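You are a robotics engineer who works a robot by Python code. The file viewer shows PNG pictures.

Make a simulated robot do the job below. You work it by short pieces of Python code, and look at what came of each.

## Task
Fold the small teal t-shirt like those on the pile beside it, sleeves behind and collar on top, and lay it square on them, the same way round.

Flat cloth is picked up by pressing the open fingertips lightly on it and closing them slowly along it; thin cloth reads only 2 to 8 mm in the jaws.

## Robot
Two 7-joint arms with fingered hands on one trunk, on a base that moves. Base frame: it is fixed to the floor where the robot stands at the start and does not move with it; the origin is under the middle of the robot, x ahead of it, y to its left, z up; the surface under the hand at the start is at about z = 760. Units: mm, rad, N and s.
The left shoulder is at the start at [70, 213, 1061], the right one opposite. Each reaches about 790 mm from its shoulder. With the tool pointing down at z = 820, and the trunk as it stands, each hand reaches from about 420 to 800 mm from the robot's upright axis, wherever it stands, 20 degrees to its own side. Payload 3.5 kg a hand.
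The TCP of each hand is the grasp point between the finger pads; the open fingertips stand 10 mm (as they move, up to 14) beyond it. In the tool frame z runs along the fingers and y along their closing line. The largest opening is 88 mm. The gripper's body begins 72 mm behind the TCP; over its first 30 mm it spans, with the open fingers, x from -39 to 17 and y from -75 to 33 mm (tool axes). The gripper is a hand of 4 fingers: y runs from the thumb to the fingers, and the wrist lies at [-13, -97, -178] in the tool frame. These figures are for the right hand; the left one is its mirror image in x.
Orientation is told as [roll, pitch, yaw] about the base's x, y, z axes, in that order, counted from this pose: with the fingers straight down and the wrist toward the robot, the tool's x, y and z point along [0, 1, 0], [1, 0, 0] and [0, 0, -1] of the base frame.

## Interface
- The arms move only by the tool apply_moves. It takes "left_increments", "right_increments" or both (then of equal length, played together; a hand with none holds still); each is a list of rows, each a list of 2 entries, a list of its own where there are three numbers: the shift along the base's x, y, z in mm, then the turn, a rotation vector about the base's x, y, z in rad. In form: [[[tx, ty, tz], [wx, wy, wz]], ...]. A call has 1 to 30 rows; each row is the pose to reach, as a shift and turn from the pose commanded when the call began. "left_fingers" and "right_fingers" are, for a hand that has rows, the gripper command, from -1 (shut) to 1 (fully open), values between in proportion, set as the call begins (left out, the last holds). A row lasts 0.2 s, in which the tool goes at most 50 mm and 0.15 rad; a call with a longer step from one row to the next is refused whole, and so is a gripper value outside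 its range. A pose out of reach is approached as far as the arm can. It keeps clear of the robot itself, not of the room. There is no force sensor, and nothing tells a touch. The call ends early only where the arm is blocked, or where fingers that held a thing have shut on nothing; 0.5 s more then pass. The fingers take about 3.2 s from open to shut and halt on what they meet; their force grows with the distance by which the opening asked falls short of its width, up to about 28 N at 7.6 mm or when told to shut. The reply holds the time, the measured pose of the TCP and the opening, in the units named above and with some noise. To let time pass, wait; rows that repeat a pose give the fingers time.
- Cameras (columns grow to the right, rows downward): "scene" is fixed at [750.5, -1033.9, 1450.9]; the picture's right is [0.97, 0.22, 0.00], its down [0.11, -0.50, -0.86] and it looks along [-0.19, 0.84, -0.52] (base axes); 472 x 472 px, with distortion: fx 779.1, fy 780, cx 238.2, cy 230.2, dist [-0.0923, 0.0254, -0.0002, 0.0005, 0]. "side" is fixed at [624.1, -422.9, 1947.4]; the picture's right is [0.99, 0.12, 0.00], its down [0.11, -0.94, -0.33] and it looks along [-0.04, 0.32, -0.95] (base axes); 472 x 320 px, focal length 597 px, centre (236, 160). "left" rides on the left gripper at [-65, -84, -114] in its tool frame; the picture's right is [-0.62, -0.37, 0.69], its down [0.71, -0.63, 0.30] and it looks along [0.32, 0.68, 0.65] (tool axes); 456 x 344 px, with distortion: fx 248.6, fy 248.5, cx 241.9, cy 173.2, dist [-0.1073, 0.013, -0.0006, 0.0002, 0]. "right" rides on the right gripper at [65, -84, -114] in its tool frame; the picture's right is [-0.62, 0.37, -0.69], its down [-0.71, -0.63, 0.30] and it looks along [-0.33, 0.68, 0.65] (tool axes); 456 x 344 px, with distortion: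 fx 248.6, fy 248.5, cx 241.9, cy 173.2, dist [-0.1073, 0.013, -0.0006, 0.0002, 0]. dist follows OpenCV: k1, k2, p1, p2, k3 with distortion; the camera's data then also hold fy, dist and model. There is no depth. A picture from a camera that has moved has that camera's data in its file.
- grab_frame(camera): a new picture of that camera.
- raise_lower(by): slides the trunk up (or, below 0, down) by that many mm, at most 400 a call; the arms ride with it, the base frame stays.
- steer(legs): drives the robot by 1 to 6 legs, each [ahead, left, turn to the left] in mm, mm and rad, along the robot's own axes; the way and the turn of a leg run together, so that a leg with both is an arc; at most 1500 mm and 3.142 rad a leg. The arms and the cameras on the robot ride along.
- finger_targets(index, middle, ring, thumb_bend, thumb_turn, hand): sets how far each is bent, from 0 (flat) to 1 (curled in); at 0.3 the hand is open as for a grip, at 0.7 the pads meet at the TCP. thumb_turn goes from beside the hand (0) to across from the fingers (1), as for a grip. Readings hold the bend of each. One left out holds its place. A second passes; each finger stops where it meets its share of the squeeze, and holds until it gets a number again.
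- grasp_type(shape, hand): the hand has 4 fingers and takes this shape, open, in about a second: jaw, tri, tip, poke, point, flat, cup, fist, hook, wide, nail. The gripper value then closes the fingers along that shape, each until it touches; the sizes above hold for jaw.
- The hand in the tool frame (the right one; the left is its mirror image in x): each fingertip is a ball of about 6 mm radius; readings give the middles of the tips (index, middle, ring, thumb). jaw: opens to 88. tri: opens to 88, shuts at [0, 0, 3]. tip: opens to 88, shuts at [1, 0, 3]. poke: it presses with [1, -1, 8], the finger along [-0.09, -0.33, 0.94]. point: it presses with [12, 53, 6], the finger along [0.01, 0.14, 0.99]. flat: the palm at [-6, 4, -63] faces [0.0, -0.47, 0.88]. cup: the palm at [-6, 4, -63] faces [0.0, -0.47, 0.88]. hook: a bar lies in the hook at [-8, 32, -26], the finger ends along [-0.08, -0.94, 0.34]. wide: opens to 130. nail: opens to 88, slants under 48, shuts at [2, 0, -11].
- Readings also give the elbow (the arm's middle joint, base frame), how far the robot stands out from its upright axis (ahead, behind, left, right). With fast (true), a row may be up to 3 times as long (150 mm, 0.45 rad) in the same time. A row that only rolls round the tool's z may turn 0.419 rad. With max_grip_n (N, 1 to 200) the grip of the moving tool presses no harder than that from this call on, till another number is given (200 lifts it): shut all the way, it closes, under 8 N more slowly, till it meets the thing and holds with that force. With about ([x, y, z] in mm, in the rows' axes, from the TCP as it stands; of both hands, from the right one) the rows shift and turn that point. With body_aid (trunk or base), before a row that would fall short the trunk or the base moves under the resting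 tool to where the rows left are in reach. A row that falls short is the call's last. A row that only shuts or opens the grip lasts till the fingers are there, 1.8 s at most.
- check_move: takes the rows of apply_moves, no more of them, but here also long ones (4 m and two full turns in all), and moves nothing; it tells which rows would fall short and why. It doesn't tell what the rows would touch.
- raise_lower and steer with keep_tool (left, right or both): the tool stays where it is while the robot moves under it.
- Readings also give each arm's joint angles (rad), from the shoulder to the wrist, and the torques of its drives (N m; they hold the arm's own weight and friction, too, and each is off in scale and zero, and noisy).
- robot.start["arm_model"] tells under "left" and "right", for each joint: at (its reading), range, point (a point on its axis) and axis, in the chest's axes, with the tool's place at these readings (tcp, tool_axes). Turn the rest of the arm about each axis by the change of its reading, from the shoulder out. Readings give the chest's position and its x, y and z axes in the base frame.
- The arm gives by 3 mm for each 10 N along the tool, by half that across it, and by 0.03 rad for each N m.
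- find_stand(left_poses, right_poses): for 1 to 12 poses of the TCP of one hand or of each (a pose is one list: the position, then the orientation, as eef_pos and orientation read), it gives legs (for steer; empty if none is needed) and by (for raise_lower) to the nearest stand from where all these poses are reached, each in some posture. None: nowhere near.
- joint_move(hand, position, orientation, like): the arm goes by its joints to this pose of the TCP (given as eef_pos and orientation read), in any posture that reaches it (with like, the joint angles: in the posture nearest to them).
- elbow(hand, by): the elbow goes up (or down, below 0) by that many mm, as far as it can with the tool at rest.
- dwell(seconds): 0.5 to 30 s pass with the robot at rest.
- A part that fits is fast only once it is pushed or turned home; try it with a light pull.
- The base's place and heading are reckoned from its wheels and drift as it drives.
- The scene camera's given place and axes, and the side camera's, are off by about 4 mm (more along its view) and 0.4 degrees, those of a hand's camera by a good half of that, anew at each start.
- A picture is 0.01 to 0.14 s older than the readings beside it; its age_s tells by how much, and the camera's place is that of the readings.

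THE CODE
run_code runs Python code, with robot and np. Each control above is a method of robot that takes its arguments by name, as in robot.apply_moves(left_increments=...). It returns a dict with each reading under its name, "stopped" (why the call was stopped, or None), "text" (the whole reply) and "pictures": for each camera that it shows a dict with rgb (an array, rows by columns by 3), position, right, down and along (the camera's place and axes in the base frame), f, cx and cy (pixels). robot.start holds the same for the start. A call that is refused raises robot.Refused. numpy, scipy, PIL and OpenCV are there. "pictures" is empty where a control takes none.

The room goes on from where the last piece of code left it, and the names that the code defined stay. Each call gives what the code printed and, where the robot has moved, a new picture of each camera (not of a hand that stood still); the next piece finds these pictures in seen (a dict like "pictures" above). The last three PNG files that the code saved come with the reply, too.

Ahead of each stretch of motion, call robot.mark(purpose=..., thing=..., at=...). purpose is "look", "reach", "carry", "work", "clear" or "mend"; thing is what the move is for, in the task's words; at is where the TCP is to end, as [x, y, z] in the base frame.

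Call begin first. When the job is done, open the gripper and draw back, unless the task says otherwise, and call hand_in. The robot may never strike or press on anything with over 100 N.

Request:
begin()

```text
The code runs in /workdir/runs/start0.
time: 0.0
left_eef_pos: [476.2, 85.7, 974.0]
left_orientation: [0.003, 0.006, -0.004]
left_width: 87.6
left_shape: jaw
left_bend: [0.3, 0.3, 0.3, 0.3, 0.97]
left_fingertips: [[-5.4, 48.9, 1.8], [9.0, 49.7, 2.5], [23.7, 49.9, 0.4], [-0.2, -50.1, 1.8]]
left_joint angles: [2.66, 0.255, 0.82, 2.08, 0.831, -0.103, 0.122]
left_joint torques: [10.43, 1.42, 2.27, -4.58, -0.09, 0.52, -0.04]
left_elbow: [221.9, 267.0, 1308.9]
right_eef_pos: [437.8, -311.3, 1026.6]
right_orientation: [0.002, -0.005, -0.007]
right_width: 87.6
right_shape: jaw
right_bend: [0.3, 0.3, 0.3, 0.3, 0.97]
right_fingertips: [[4.5, 48.9, 2.1], [-8.6, 50.2, 3.1], [-24.1, 49.7, 0.2], [0.5, -50.0, 1.0]]
right_joint angles: [2.838, -0.323, -0.894, 2.155, -0.885, -0.251, -0.143]
right_joint torques: [7.85, -0.53, -2.89, -4.79, -0.12, 0.42, -0.01]
right_elbow: [173.0, -141.1, 1329.1]
trunk travel left (down, up): [-624.0, 216.0]
robot x, y, heading: [2.2, 5.0, -0.005]
stands out: [540.0, 260.0, 330.0, 360.0]
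chest position: [2.5, -0.2, 1060.3]
chest axes: [[1.0, 0.0, -0.0025], [0.0, 1.0, 0.0002], [0.0025, -0.0002, 1.0]]
at 0 s; pictures: scene, right, left, side
```

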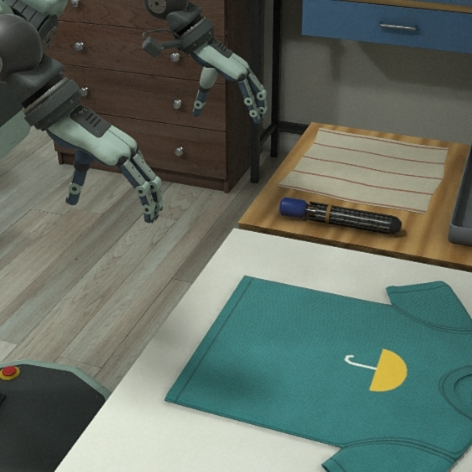

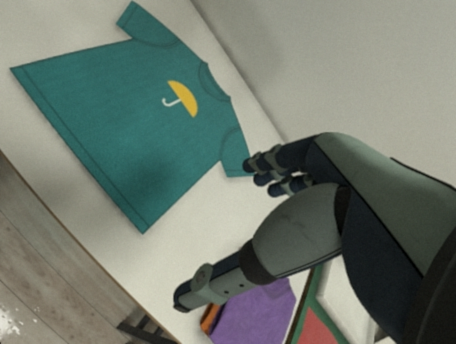

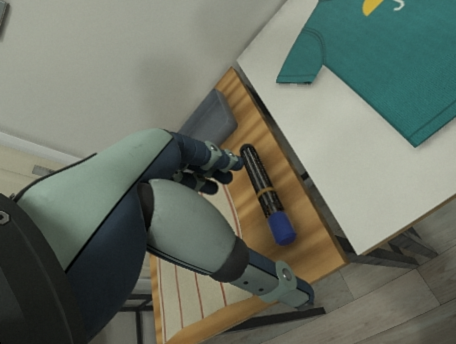

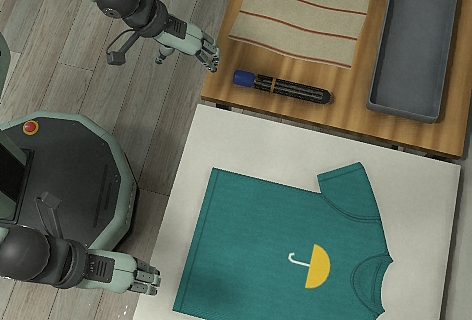

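```python
import cv2, json
from PIL import Image
print(robot.start.keys())
P=robot.start['pictures']
for k,v in P.items():
    print(k,{a:(b if a!='rgb' else b.shape) for a,b in v.items()})
def up(pic,name,s=3,box=None):
    im=Image.fromarray(pic['rgb'])
    if box: im=im.crop(box)
    im=im.resize((int(im.width*s),int(im.height*s)),Image.LANCZOS); im.save(name)
up(P['scene'],'a.png',2.5);up(P['right'],'b.png',3);up(P['side'],'c.png',3)
print(json.dumps(robot.start['arm_model'],default=str))
```

```text
dict_keys(['stopped', 'text', 'time', 'left_eef_pos', 'left_orientation', 'left_width', 'left_shape', 'left_bend', 'left_fingertips', 'left_joint angles', 'left_joint torques', 'left_elbow', 'right_eef_pos', 'right_orientation', 'right_width', 'right_shape', 'right_bend', 'right_fingertips', 'right_joint angles', 'right_joint torques', 'right_elbow', 'trunk travel left (down, up)', 'robot x, y, heading', 'stands out', 'chest position', 'chest axes', 'pictures', 'arm_model'])
scene {'position': array([  750.5, -1033.9,  1450.9]), 'right': array([0.975, 0.222, 0.   ]), 'down': array([ 0.1146, -0.5033, -0.8565]), 'along': array([-0.1902,  0.8351, -0.5161]), 'f': 779.1, 'cx': 238.2, 'cy': 230.2, 'fy': 780.0, 'dist': array([-0.0923,  0.0254, -0.0002,  0.0005,  0.    ]), 'model': 'radial', 'age_s': 0.095, 'rgb': (472, 472, 3)}
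right {'position': array([ 354.3, -245.7, 1139.2]), 'right': array([ 0.3584, -0.623 ,  0.6952]), 'down': array([-0.6338, -0.7092, -0.3087]), 'along': array([ 0.6854, -0.3301, -0.649 ]), 'f': 248.6, 'cx': 241.9, 'cy': 173.2, 'fy': 248.5, 'dist': array([-0.1073,  0.013 , -0.0006,  0.0002,  0.    ]), 'model': 'radial', 'age_s': 0.118, 'rgb': (344, 456, 3)}
left {'position': array([ 392.6,   21.3, 1087.5]), 'right': array([-0.3732, -0.6167, -0.6931]), 'down': array([-0.6289,  0.7174, -0.2998]), 'along': array([ 0.6821,  0.324 , -0.6555]), 'f': 248.6, 'cx': 241.9, 'cy': 173.2, 'fy': 248.5, 'dist': array([-0.1073,  0.013 , -0.0006,  0.0002,  0.    ]), 'model': 'radial', 'age_s': 0.102, 'rgb': (344, 456, 3)}
side {'position': array([ 624.1, -422.9, 1947.4]), 'right': array([0.9932, 0.1162, 0.    ]), 'down': array([ 0.1099, -0.9392, -0.3254]), 'along': array([-0.0378,  0.3232, -0.9456]), 'f': 597.1, 'cx': 236.0, 'cy': 160.0, 'age_s': 0.1, 'rgb': (320, 472, 3)}
{"left": {"at": [2.65971, 0.25517, 0.821, 2.08061, 0.83147, -0.10315, 0.122], "range": [[-1.15192, 2.96706], [-0.40143, 2.56563], [-2.56563, 2.56563], [0.03491, 2.51327], [-1.46608, 1.46608], [-2.00713, 2.00713], [-3.00197, 3.00197]], "point": [[67.4, 145.6, 0.3], [67.4, 213.1, 0.3], [106.9, 235.5, 76.3], [219.0, 267.2, 249.3], [325.2, 99.3, 146.9], [374.3, 98.4, 93.9], [407.4, 98.4, 50.0]], "axis": [[0.0, -1.0, 0.0002], [-0.8873, 0.0001, 0.4612], [-0.4463, -0.2527, -0.8585], [0.57, 0.6593, -0.4903], [0.7262, -0.1251, 0.676], [-0.1001, -0.9921, -0.0761], [-0.6017, -0.0006, 0.7987]], "slides": [false, false, false, false, false, false, false], "tcp": [471.2, 86.0, -83.9], "tool_axes": [[0.0029, 1.0, 0.0029], [1.0, -0.0029, -0.0001], [-0.0001, 0.0029, -1.0]]}, "right": {"at": [2.83721, -0.32341, -0.89326, 2.15601, -0.88488,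 -0.25203, -0.14294], "range": [[-1.15192, 2.96706], [-0.40143, 2.56563], [-2.56563, 2.56563], [0.03491, 2.51327], [-1.46608, 1.46608], [-2.00713, 2.00713], [-3.00197, 3.00197]], "point": [[67.4, -145.2, 0.4], [67.4, -212.7, 0.4], [92.3, -184.5, 80.5], [170.0, -140.2, 269.0], [277.2, -319.7, 190.0], [334.0, -322.7, 145.4], [367.6, -322.9, 101.9]], "axis": [[0.0, -1.0, 0.0002], [0.9548, -0.0001, -0.2973], [0.2819, 0.318, 0.9052], [0.6846, 0.5943, -0.422], [-0.6063, 0.143, -0.7823], [-0.1205, -0.9889, -0.0873], [0.6101, -0.0044, -0.7923]], "slides": [false, false, false, false, false, false, false], "tcp": [432.8, -310.8, -31.4], "tool_axes": [[0.0078, 1.0, 0.0005], [0.9999, -0.0078, 0.0105], [0.0105, 0.0004, -0.9999]]}}
at 0 s; pictures: a.png, b.png, c.png
```

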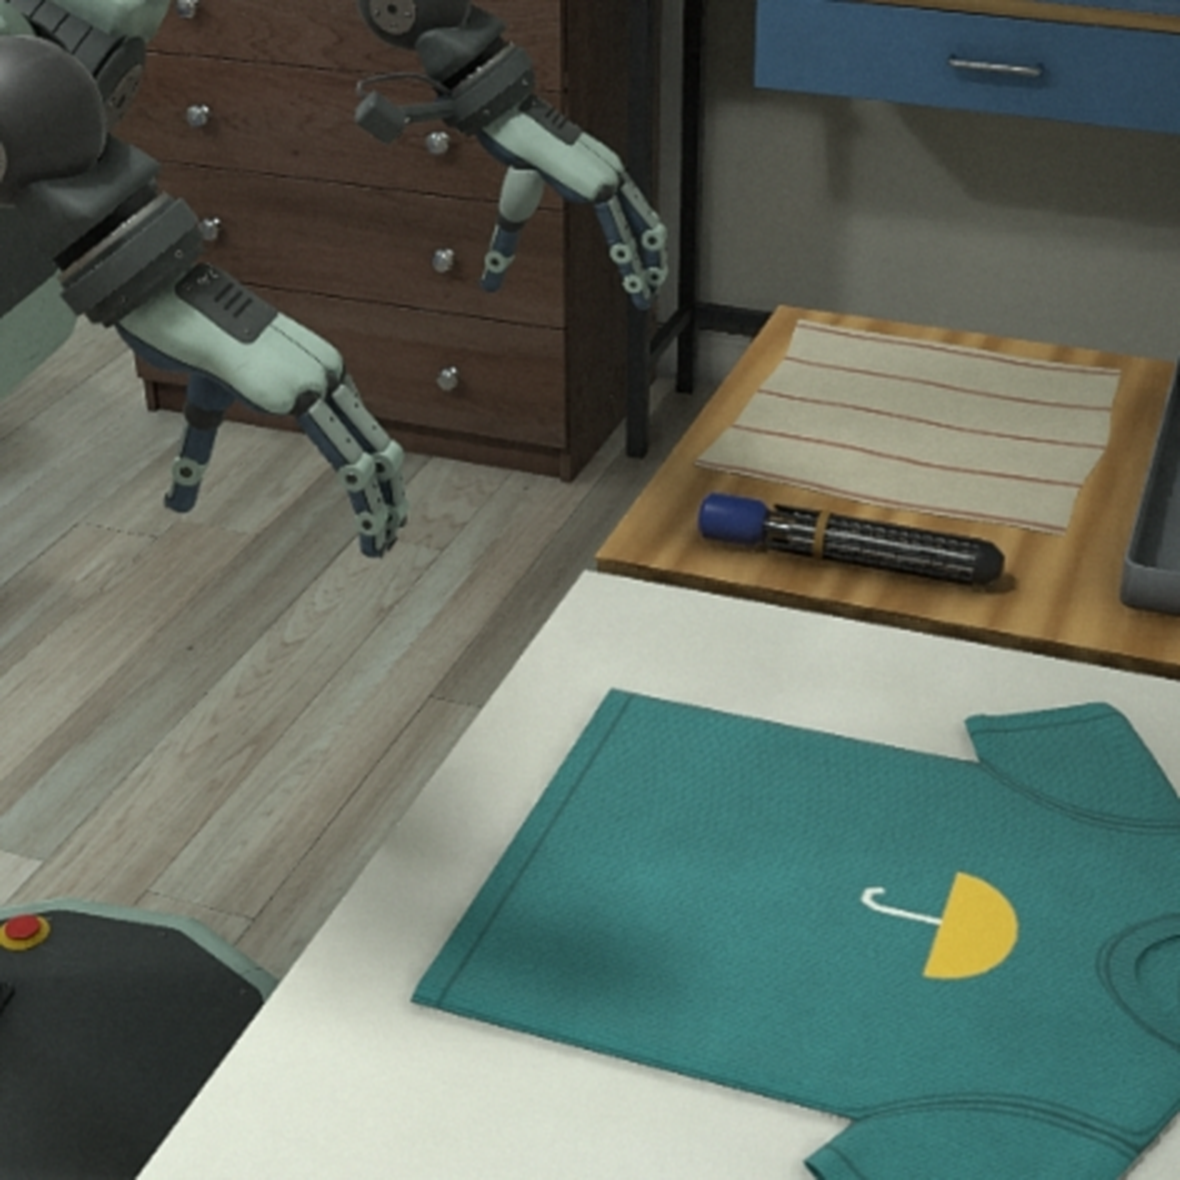

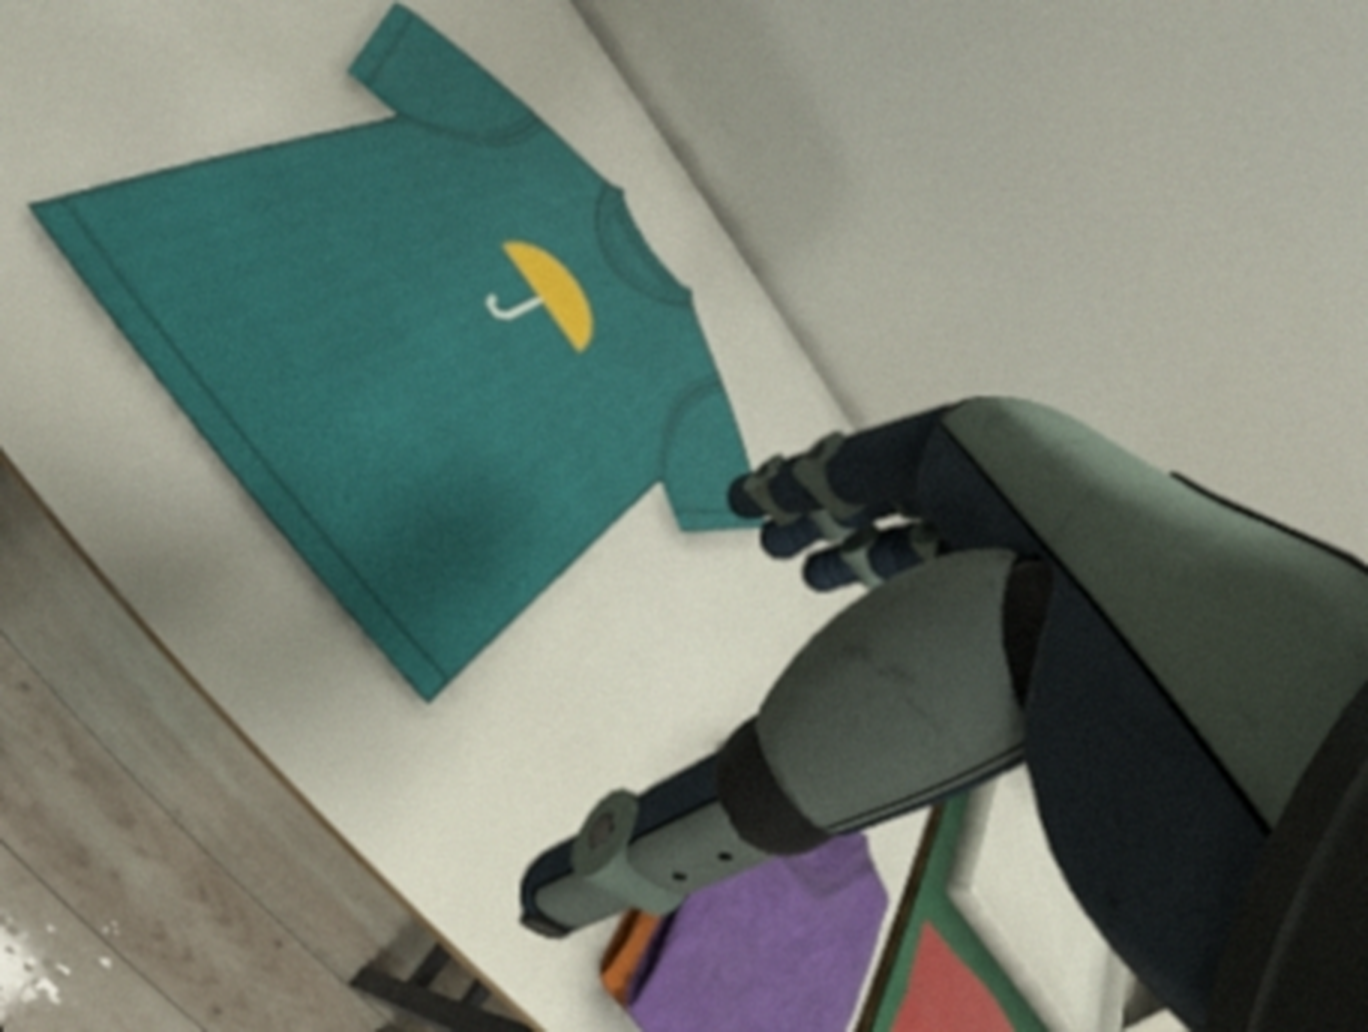

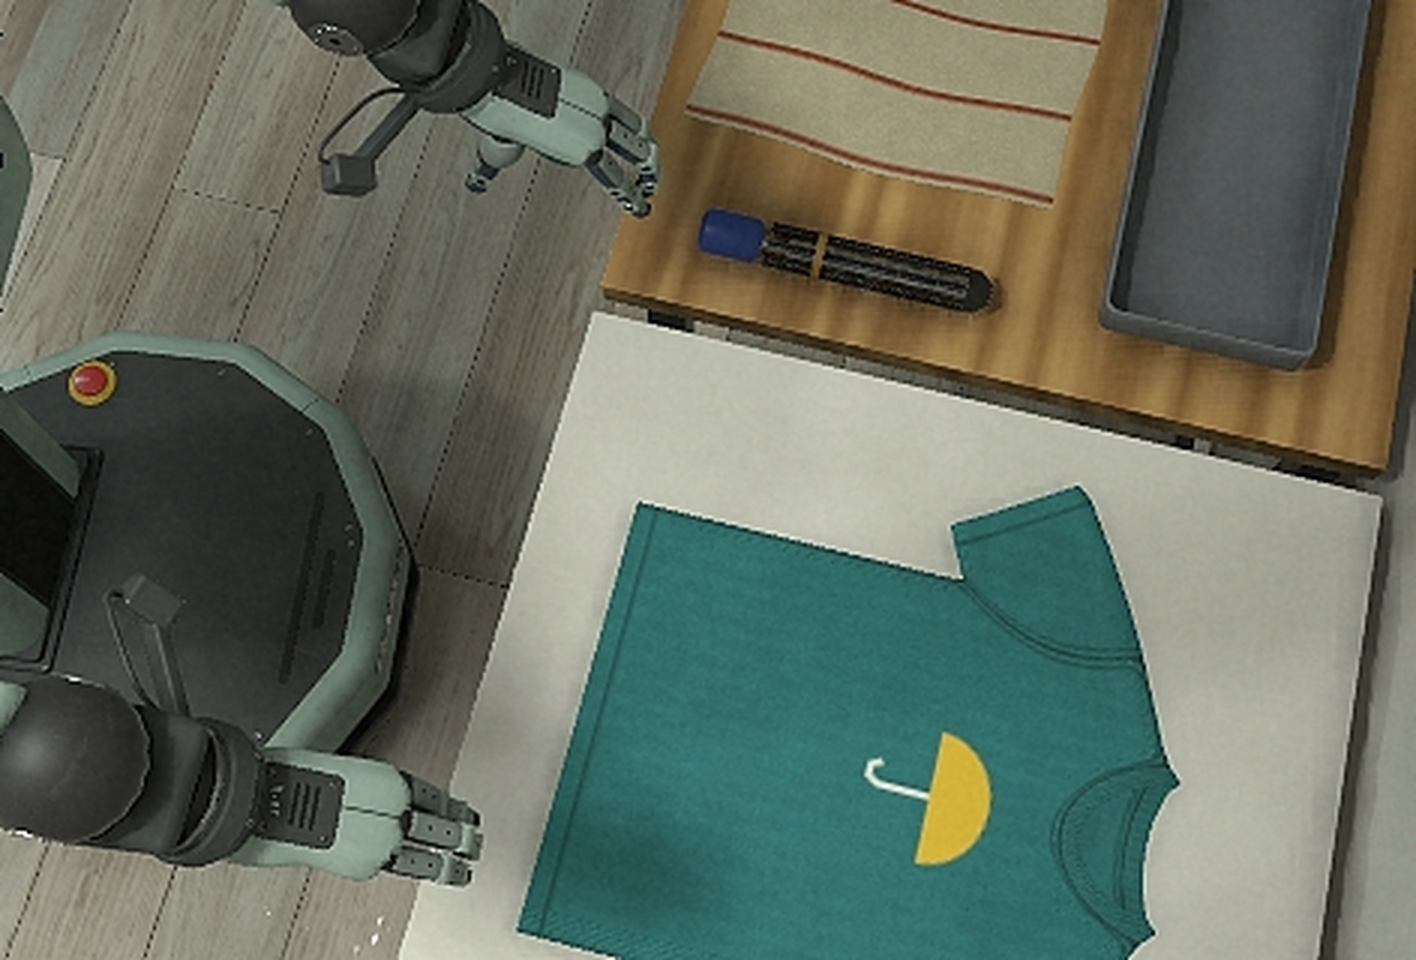

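```python
def KD(p):
    K=np.array([[p['f'],0,p['cx']],[0,p.get('fy',p['f']),p['cy']],[0,0,1.]])
    D=np.array(p.get('dist',np.zeros(5)),float)
    R=np.array([p['right'],p['down'],p['along']],float)
    return K,D,R
def ray(p,u,v):
    K,D,R=KD(p)
    x=cv2.undistortPointsIter(np.array([[[u,v]]],float),K,D,None,None,(3,100,1e-9))[0,0]
    d=R.T@np.array([x[0],x[1],1.]); return d/np.linalg.norm(d)
def hit(p,u,v,z=760):
    d=ray(p,u,v); o=np.array(p['position'],float); return o+d*(z-o[2])/d[2]
def proj(p,X):
    K,D,R=KD(p); X=np.asarray(X,float)
    c=(X-np.array(p['position']))@R.T
    x=c[...,0]/c[...,2]; y=c[...,1]/c[...,2]; r2=x*x+y*y
    k=1+D[0]*r2+D[1]*r2*r2+D[4]*r2**3
    xd=x*k+2*D[2]*x*y+D[3]*(r2+2*x*x); yd=y*k+D[2]*(r2+2*y*y)+2*D[3]*x*y
    u=K[0,0]*xd+K[0,2]; v=K[1,1]*yd+K[1,2]
    bad=(c[...,2]<=0)|(r2>3.5)
    return np.stack([np.where(bad,-999,u),np.where(bad,-999,v)],-1)
def tri(obs):
    A=np.zeros((3,3));b=np.zeros(3)
    for p,u,v in obs:
        d=ray(p,u,v);M=np.eye(3)-np.outer(d,d);A+=M;b+=M@np.array(p['position'])
    X=np.linalg.solve(A,b)
    return X,[np.round(proj(p,X)-[u,v],1) for p,u,v in obs]
def ortho(p,name,z=760,xr=(350,1100),yr=(-1000,100),s=1.2,grid=50):
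    # picture: up = +x, left = +y
    W=int((yr[1]-yr[0])*s);H=int((xr[1]-xr[0])*s)
    ys=yr[1]-(np.arange(W))/s; xs=xr[1]-(np.arange(H))/s
    Y,X=np.meshgrid(ys,xs)
    uv=proj(p,np.stack([X,Y,np.full_like(X,z)],-1)).astype(np.float32)
    im=cv2.remap(p['rgb'],uv[...,0],uv[...,1],cv2.INTER_CUBIC)
    if grid:
        ov=im.copy()
        for x in range(int(np.ceil(xr[0]/grid)*grid),int(xr[1])+1,grid):
            r=int((xr[1]-x)*s); cv2.line(ov,(0,r),(W,r),(255,255,0),1); cv2.putText(im,str(x),(2,r-2),0,0.4,(255,0,0),1);cv2.putText(ov,str(x),(2,r-2),0,0.4,(255,0,0),1)
        for y in range(int(np.ceil(yr[0]/grid)*grid),int(yr[1])+1,grid):
            c=int((yr[1]-y)*s); cv2.line(ov,(c,0),(c,H),(255,255,0),1); cv2.putText(im,str(y),(c+2,12),0,0.4,(255,0,0),1);cv2.putText(ov,str(y),(c+2,12),0,0.4,(255,0,0),1)
        im=cv2.addWeighted(im,0.72,ov,0.28,0)
    if name: Image.fromarray(im).save(name)
    return im
f=lambda a,s:((a[0]+.5)/s-.5,(a[1]+.5)/s-.5)
print('hemL',tri([(P['scene'],*f((612,688),2.5)),(P['side'],*f((638,502),3)),(P['right'],*f((30,205),3)),(P['left'],415,147)]))
print('hemR',tri([(P['scene'],*f((412,999),2.5)),(P['side'],*f((518,930),3)),(P['right'],*f((429,702),3))]))
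print('slL1',tri([(P['scene'],*f((965,718),2.5)),(P['side'],*f((951,525),3)),(P['right'],*f((348,71),3))]))
print('slL2',tri([(P['scene'],*f((1112,703),2.5)),(P['side'],*f((1080,486),3)),(P['right'],*f((398,3),3))]))
print('umbL',tri([(P['scene'],*f((959,872),2.5)),(P['side'],*f((945,732),3)),(P['right'],*f((503,245),3))]))
print('umbR',tri([(P['scene'],*f((923,976),2.5)),(P['side'],*f((915,863),3)),(P['right'],*f((581,352),3))]))
print('tablecorner',tri([(P['scene'],*f((585,571),2.5)),(P['side'],*f((594,312),3)),(P['left'],358,255)]))
ortho(P['right'],'a.png');ortho(P['side'],'b.png');ortho(P['scene'],'c.png')
```

```text
hemL (array([533.67931788, -40.05576467, 759.26852282]), [array([-0.4, -1.9]), array([2. , 1.2]), array([-4.2,  2.4]), array([-1.5, -1.6])])
hemR (array([ 494.24319804, -338.4965535 ,  760.11870314]), [array([-1.3, -2. ]), array([2.1, 1.7]), array([-1.9,  0.7])])
slL1 (array([751.9801571 , -35.67123103, 768.11946936]), [array([-1.4, -2.6]), array([2.5, 1.8]), array([-1.9,  0.7])])
slL2 (array([839.9268184 ,   2.62662156, 767.03501843]), [array([-1.8, -2.8]), array([2.8, 2.2]), array([-2. ,  0.5])])
umbL (array([ 758.44969471, -179.52261608,  764.66630101]), [array([-1.5, -2.8]), array([2.3, 2. ]), array([-1.7,  0.6])])
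umbR (array([ 745.68653359, -267.89619673,  765.35418441]), [array([-1.9, -3.1]), array([2.6, 2.2]), array([-1.7,  0.7])])
tablecorner (array([480.48665752, 105.43494093, 750.29539992]), [array([-1.4, -0.4]), array([1.3, 0.4]), array([-0.3,  0.6])])
at 0 s; pictures: a.png, b.png, c.png
```

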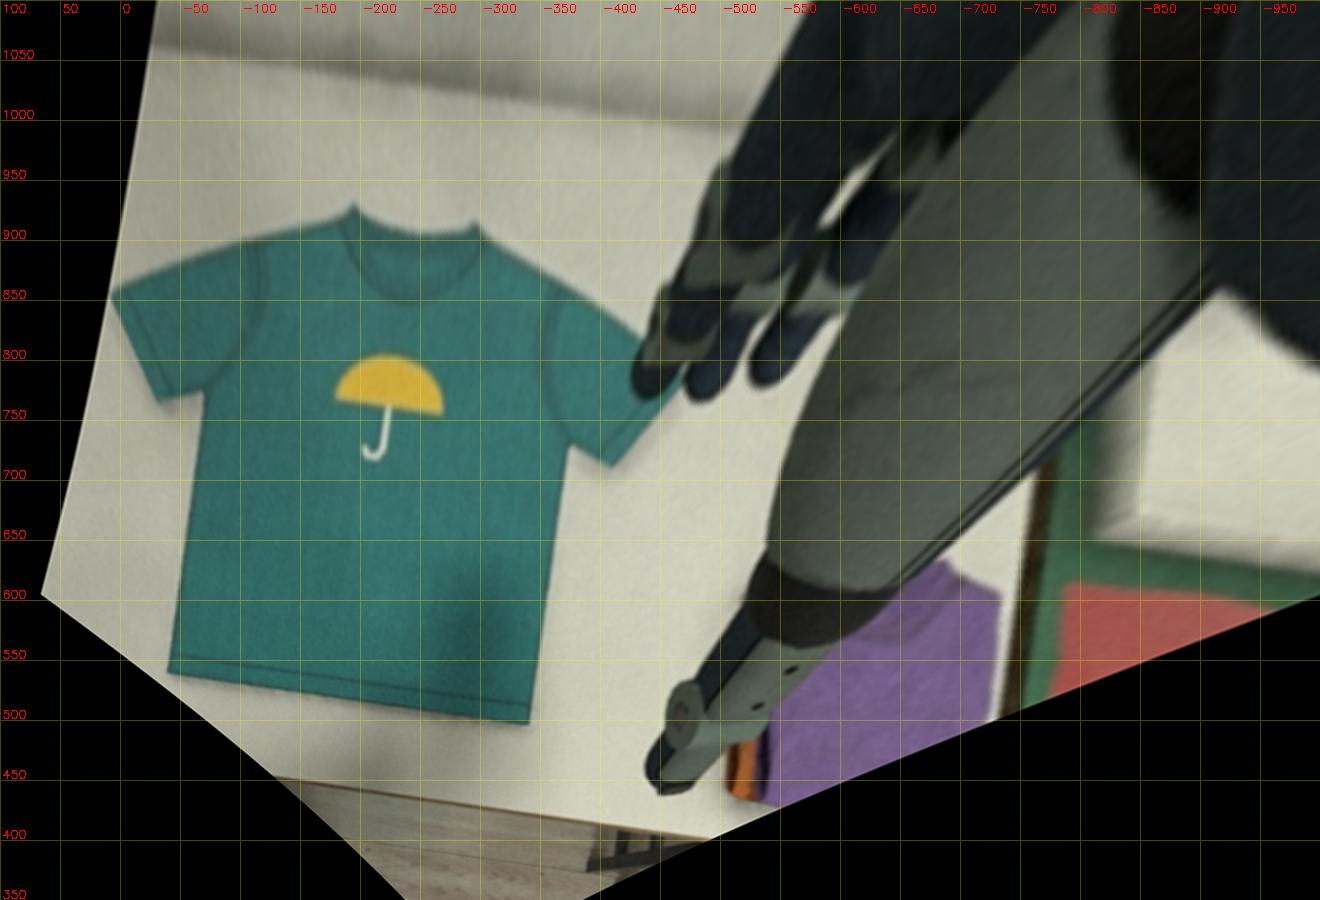

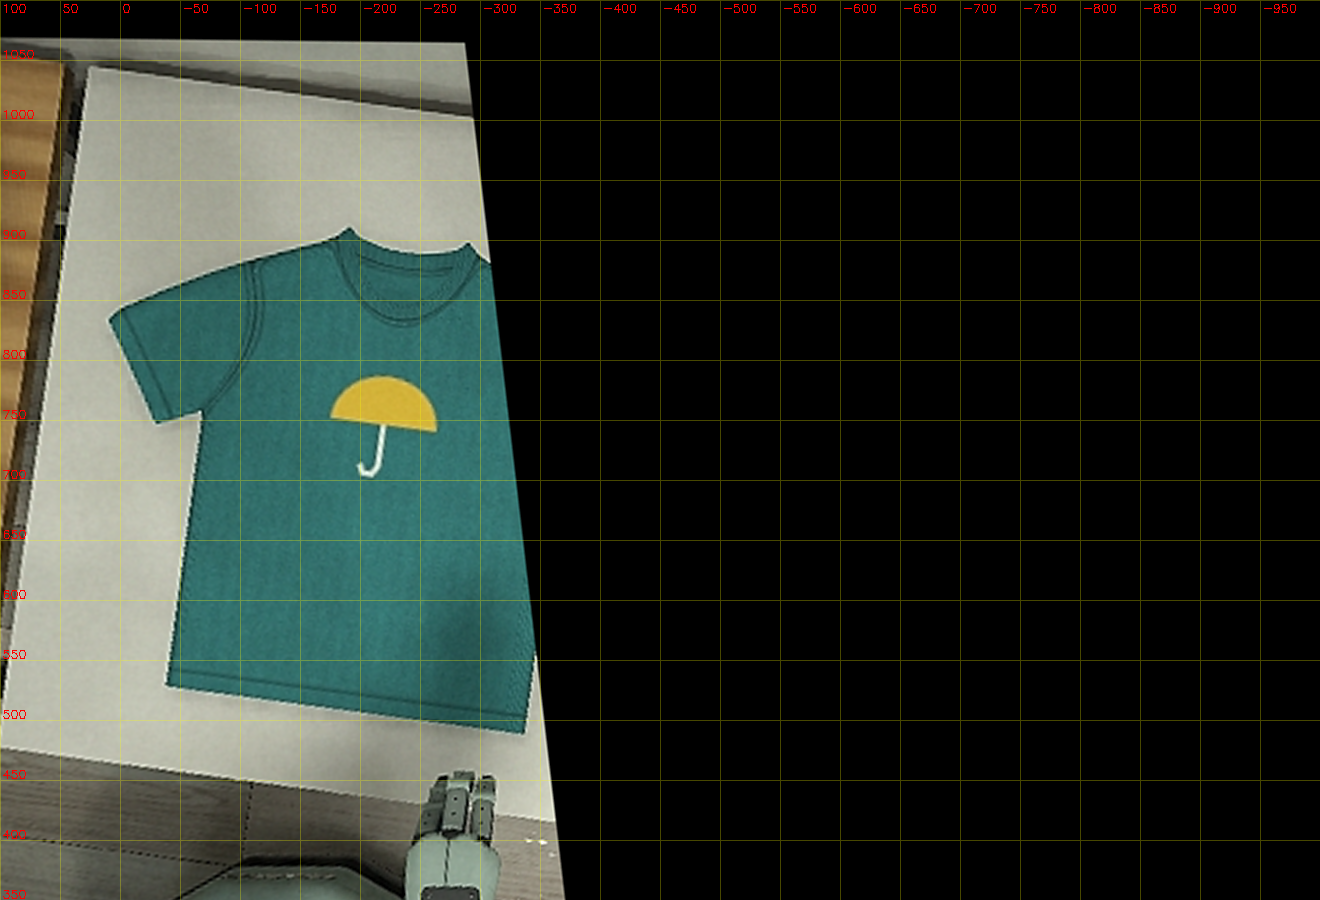

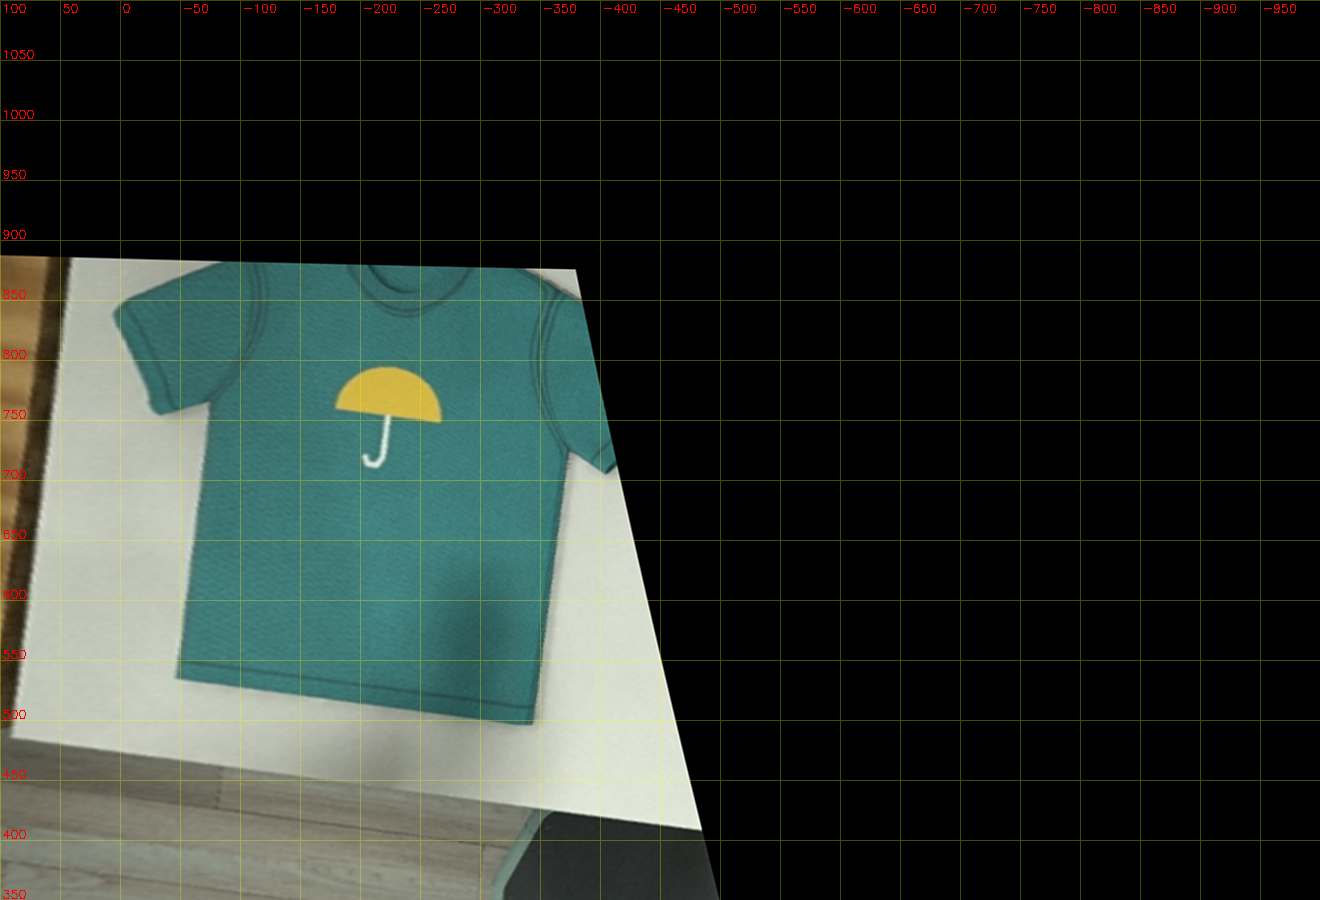

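```python
from scipy.spatial.transform import Rotation as Rot
from scipy.optimize import least_squares
AM=robot.start['arm_model']
R0=np.array([[0,1,0],[1,0,0],[0,0,-1.]]).T
def Rtool(rpy): return Rot.from_euler('xyz',rpy).as_matrix()@R0
def fk(h,q):
    m=AM[h];R=np.eye(3);t=np.zeros(3);pts=[]
    for i in range(7):
        p=np.array(m['point'][i]);a=np.array(m['axis'][i]);a=a/np.linalg.norm(a)
        pts.append(R@p+t)
        Ri=Rot.from_rotvec(a*(q[i]-m['at'][i])).as_matrix()
        t=R@(p-Ri@p)+t;R=R@Ri
    return R@np.array(m['tcp'])+t,R@np.array(m['tool_axes']).T,np.array(pts)
def ik(h,p,R,q0=None,w=0.5):
    m=AM[h];lo,hi=np.array(m['range']).T
    q0=np.array(m['at'] if q0 is None else q0)
    def r(q):
        a,b,_=fk(h,q);return np.r_[a-p,200*Rot.from_matrix(b@R.T).as_rotvec(),w*(q-q0)]
    s=least_squares(r,np.clip(q0,lo+.031,hi-.031),bounds=(lo+.03,hi-.03),max_nfev=60)
    return s.x,np.linalg.norm(s.fun[:6])
for zc in (960,1060,1160):
  for z in (765,950,1130):
    print(zc,z,[(x,int(ik('left',np.array([x,135,z-zc]),Rtool([0,0,0]))[1])) for x in (280,320,360,400,600,680,720,750,780)])
print(hit(P['side'],138,190,250),hit(P['side'],138,190,150))
for xs in (400,360,320):
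    r=robot.check_move(left_increments=[[[xs-476,50,800-974],[0,0,0]]]);print(xs,r['text'][:500])
for xs in (720,750):
    r=robot.check_move(left_increments=[[[xs-476,50,765-974],[0,0,0]]]);print(xs,r['text'][:500])
```

```text
960 765 [(280, 79), (320, 54), (360, 27), (400, 0), (600, 0), (680, 0), (720, 0), (750, 0), (780, 20)]
960 950 [(280, 21), (320, 4), (360, 0), (400, 0), (600, 0), (680, 0), (720, 0), (750, 14), (780, 35)]
960 1130 [(280, 70), (320, 55), (360, 37), (400, 16), (600, 0), (680, 23), (720, 46), (750, 64), (780, 83)]
1060 765 [(280, 58), (320, 33), (360, 5), (400, 0), (600, 0), (680, 0), (720, 0), (750, 7), (780, 30)]
1060 950 [(280, 66), (320, 43), (360, 18), (400, 0), (600, 0), (680, 0), (720, 0), (750, 0), (780, 22)]
1060 1130 [(280, 18), (320, 4), (360, 0), (400, 0), (600, 0), (680, 0), (720, 14), (750, 33), (780, 53)]
1160 765 [(280, 10), (320, 0), (360, 0), (400, 0), (600, 0), (680, 0), (720, 7), (750, 30), (780, 55)]
1160 950 [(280, 79), (320, 53), (360, 26), (400, 0), (600, 0), (680, 0), (720, 0), (750, 0), (780, 21)]
1160 1130 [(280, 32), (320, 13), (360, 0), (400, 0), (600, 0), (680, 0), (720, 0), (750, 11), (780, 32)]
[279.50448735  30.48229587 250.        ] [259.20311392  57.19269388 150.        ]
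400 every row is in reach
left fingertips at the last pose, as now bent (base frame): [[448.0, 131.0, 798.0], [449.0, 145.0, 797.0], [449.0, 159.0, 800.0], [349.0, 136.0, 800.0]]
360 left hand would fall short: row 1 (row 1: joint 4 at its end (1 is at the shoulder); short by 50.0 mm and 0.0 rad; the last pose is in reach with the trunk moved by 50.0 mm; with body_aid the robot looks for a place from which the rows are in reach)
left fingertips at the last pose, as now bent (base frame): [[408.0, 131.0, 798.0], [409.0, 145.0, 797.0], [409.0, 159.0, 800.0], [309.0, 136.0, 800.0]]
320 left hand would fall short: row 1 (row 1: joint 4 at its end (1 is at the shoulder); short by 104.0 mm and 0.0 rad; the last pose is in reach with the trunk moved by 100.0 mm; with body_aid the robot looks for a place from which the rows are in reach)
left fingertips at the last pose, as now bent (base frame): [[368.0, 131.0, 798.0], [369.0, 145.0, 797.0], [369.0, 159.0, 800.0], [269.0, 136.0, 800.0]]
720 every row is in reach
left fingertips at the last pose, as now bent (base frame): [[768.0, 131.0, 763.0], [769.0, 145.0, 762.0], [769.0, 159.0, 765.0], [669.0, 136.0, 765.0]]
750 left hand would fall short: row 1 (row 1: the arm is stretched; short by 8.0 mm and 0.0 rad; the last pose is in reach with the trunk moved by -50.0 mm; with body_aid the robot looks for a place from which the rows are in reach)
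left fingertips at the last pose, as now bent (base frame): [[798.0, 131.0, 763.0], [799.0, 145.0, 762.0], [799.0, 159.0, 765.0], [699.0, 136.0, 765.0]]
at 0 s; pictures: scene, side
```

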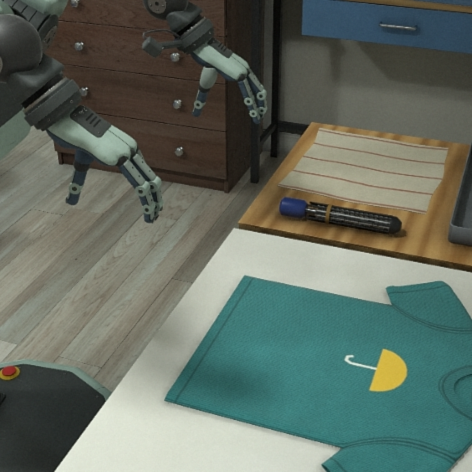

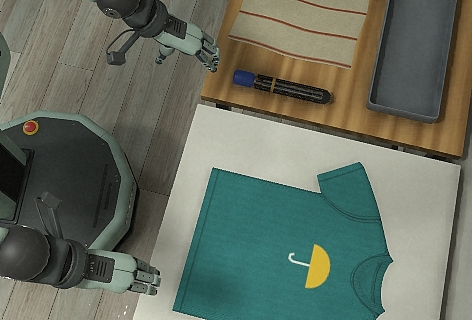

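```python
def show(r,keys=('left_eef_pos','left_orientation','left_width','right_eef_pos','right_orientation','right_width','robot x, y, heading','chest position')):
    print('t',r['time'],'stopped',r['stopped'])
    for k in keys:
        if k in r: print(' ',k,np.round(r[k],3).tolist())
robot.mark(purpose='reach',thing='teal t-shirt',at=[690,-520,1026])
r=robot.steer(legs=[[145,-137,-0.127]])
show(r);print(r['text'])
S1={c:robot.grab_frame(camera=c)['pictures'][c] for c in ('right','left','scene','side')}
up(S1['right'],'a.png',3);ortho(S1['right'],'b.png',z=780,xr=(300,1000),yr=(-900,-100),s=1.4)
```

```text
t 3.0 stopped None
  left_eef_pos [619.0, -122.0, 973.5]
  left_orientation [0.005, 0.008, -0.131]
  left_width 87.6
  right_eef_pos [530.8, -510.8, 1026.0]
  right_orientation [0.002, -0.002, -0.136]
  right_width 87.6
  robot x, y, heading [138.1, -148.1, -0.126]
  chest position [138.2, -146.5, 1060.6]
time: 3.0
left_eef_pos: [619.0, -122.0, 973.5]
left_orientation: [0.005, 0.008, -0.131]
left_width: 87.6
left_shape: jaw
left_bend: [0.3, 0.3, 0.3, 0.3, 0.97]
left_fingertips: [[-5.4, 48.9, 1.8], [9.0, 49.7, 2.5], [23.7, 49.9, 0.4], [-0.2, -50.1, 1.8]]
left_joint angles: [2.658, 0.255, 0.82, 2.079, 0.831, -0.105, 0.122]
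left_joint torques: [11.22, 1.62, 2.59, -4.36, 0.0, 0.5, 0.06]
left_elbow: [390.1, 90.9, 1308.9]
right_eef_pos: [530.8, -510.8, 1026.0]
right_orientation: [0.002, -0.002, -0.136]
right_width: 87.6
right_shape: jaw
right_bend: [0.3, 0.3, 0.3, 0.3, 0.97]
right_fingertips: [[4.5, 48.9, 2.1], [-8.6, 50.2, 3.1], [-24.1, 49.7, 0.2], [0.5, -50.0, 1.0]]
right_joint angles: [2.934, -0.239, -0.756, 2.162, -0.714, -0.281, -0.178]
right_joint torques: [7.91, -1.28, -2.54, -4.71, -0.24, 0.31, -0.07]
right_elbow: [264.0, -325.1, 1341.0]
trunk travel left (down, up): [-624.0, 216.0]
robot x, y, heading: [138.1, -148.1, -0.126]
stands out: [540.0, 260.0, 330.0, 360.0]
chest position: [138.2, -146.5, 1060.6]
chest axes: [[0.9918, -0.1276, -0.0035], [0.1276, 0.9918, 0.0013], [0.0033, -0.0017, 1.0]]
at 3 s; pictures: scene, right, left, side, a.png, b.png
```

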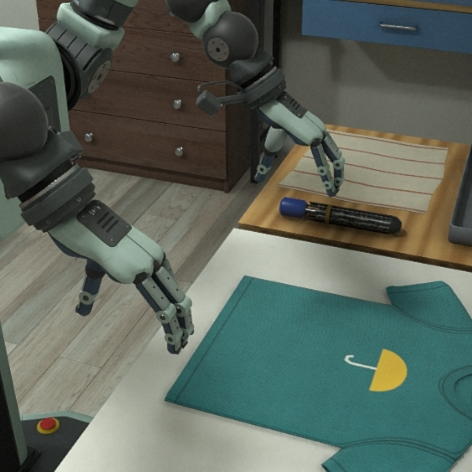

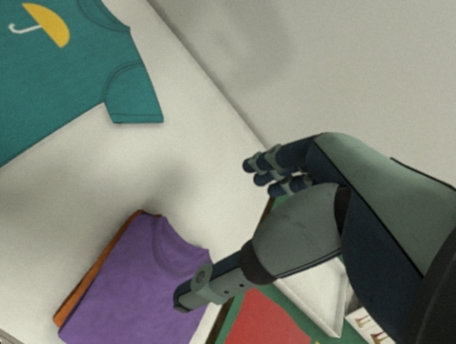

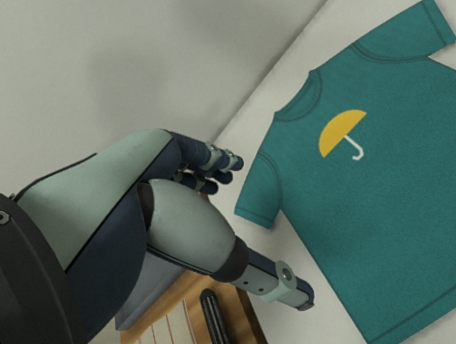

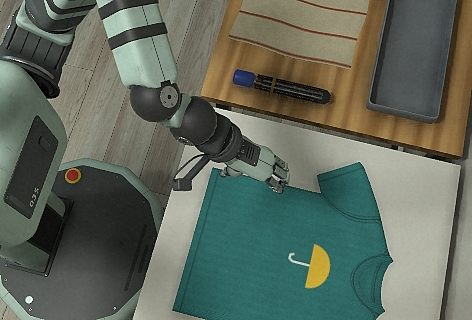

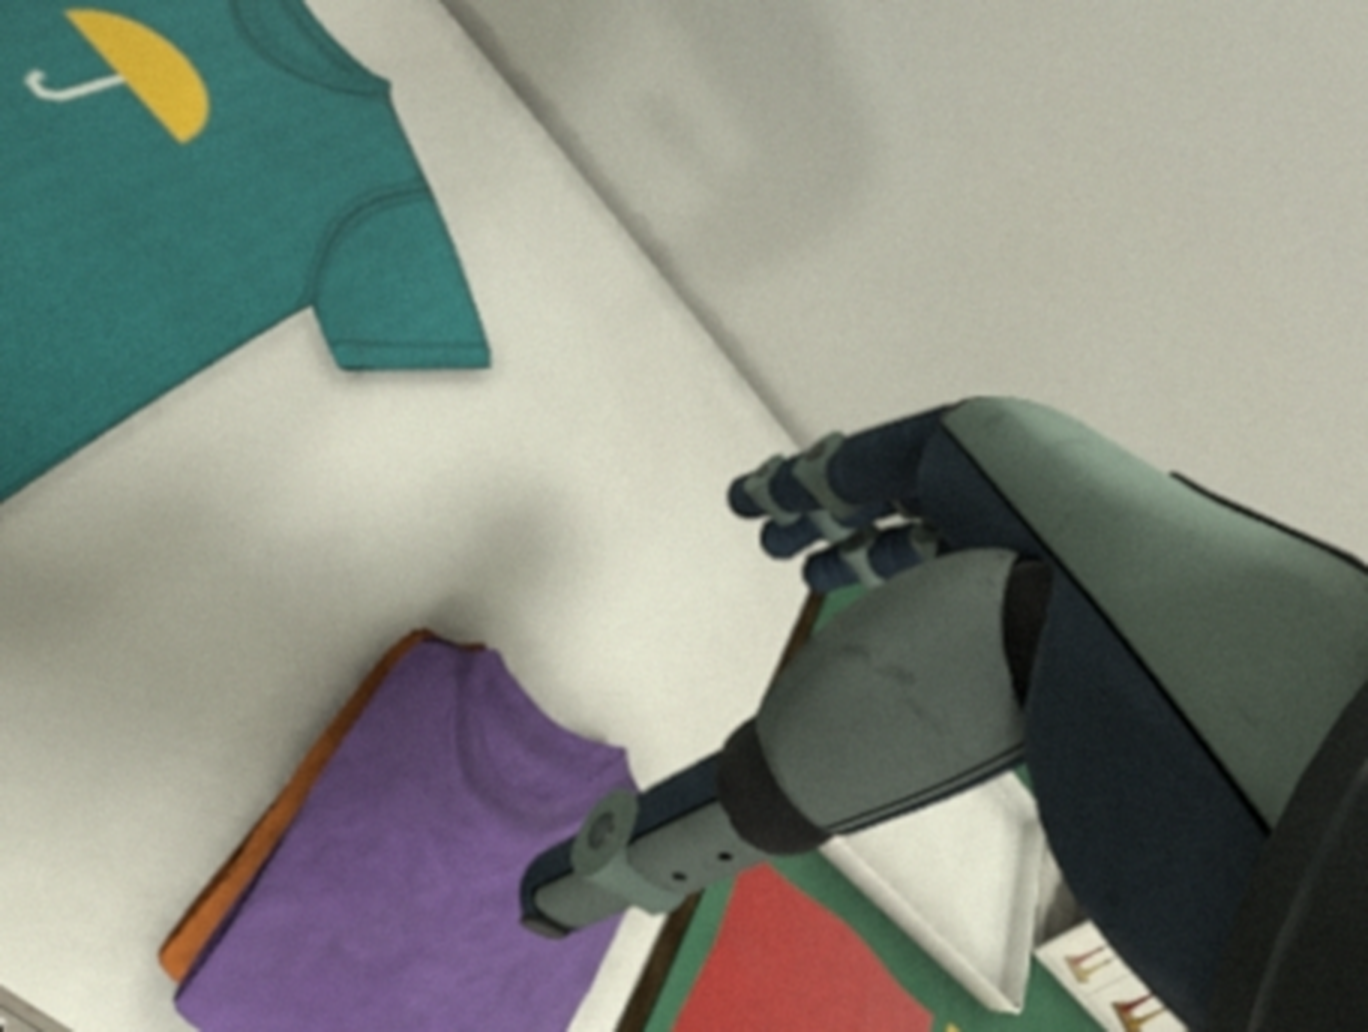

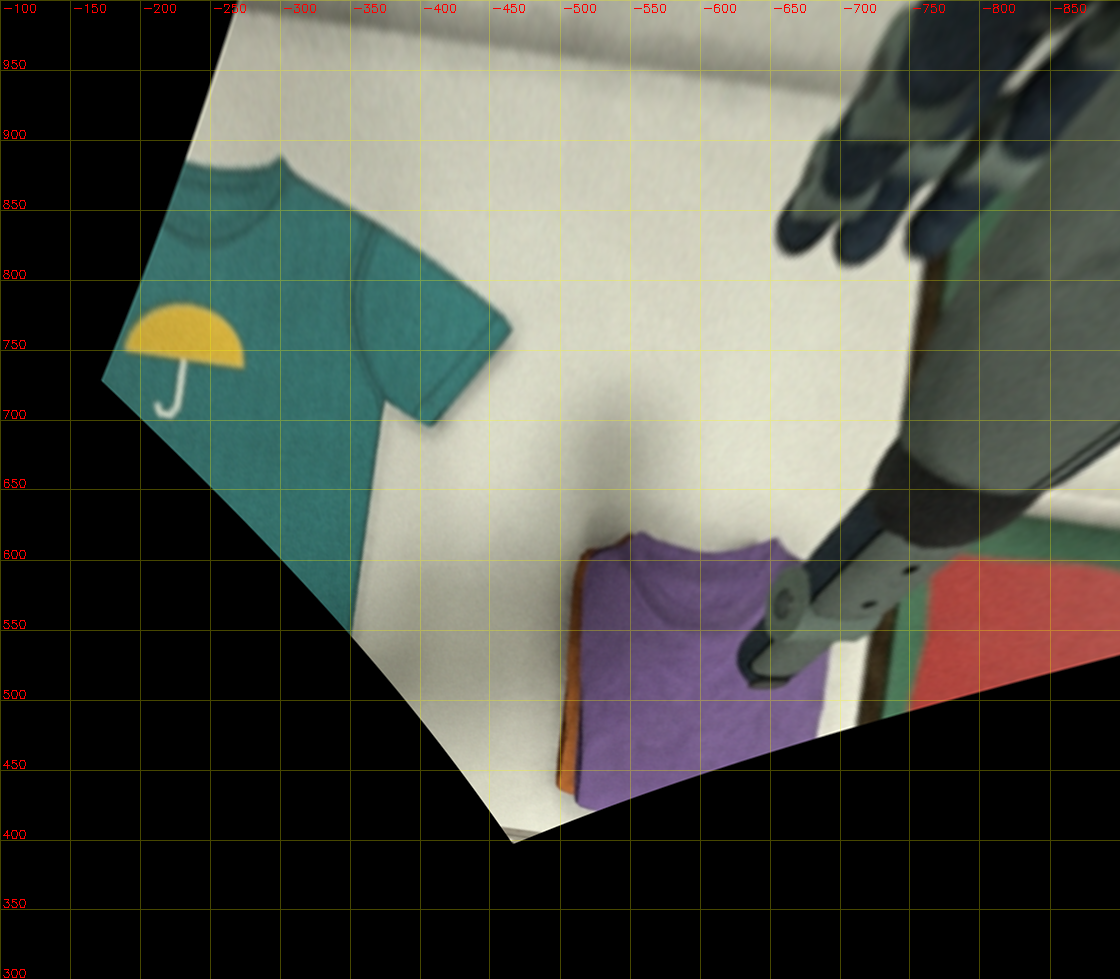

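```python
def avg(c,n=5):
    ps=[robot.grab_frame(camera=c)['pictures'][c] for i in range(n)]
    p=dict(ps[-1]);p['rgb']=np.mean([q['rgb'] for q in ps],0).round().astype(np.uint8)
    for k in ('position','right','down','along'): p[k]=np.mean([q[k] for q in ps],0)
    return p
S1={c:avg(c) for c in ('right','left','scene','side')}
def zoom(p,name,box,s,gam=1.0):
    im=p['rgb'][box[1]:box[3],box[0]:box[2]]
    im=(255*(im/255.)**gam).astype(np.uint8)
    im=cv2.resize(im,None,fx=s,fy=s,interpolation=cv2.INTER_CUBIC)
    for u in range((box[0]//20+1)*20,box[2],20):
        c=int((u-box[0]+.5)*s);cv2.line(im,(c,0),(c,8),(255,0,0),1);cv2.putText(im,str(u),(c-10,20),0,0.4,(255,0,0),1)
    for v in range((box[1]//20+1)*20,box[3],20):
        c=int((v-box[1]+.5)*s);cv2.line(im,(0,c),(8,c),(255,0,0),1);cv2.putText(im,str(v),(10,c+4),0,0.4,(255,0,0),1)
    if name: Image.fromarray(im).save(name)
    return im
zoom(S1['right'],'a.png',(30,190,250,344),6,0.7)
zoom(P['right'],'b.png',(170,250,330,344),7,0.7)
up(S1['left'],'c.png',3)
```

```text
at 3 s; pictures: a.png, b.png, c.png
```

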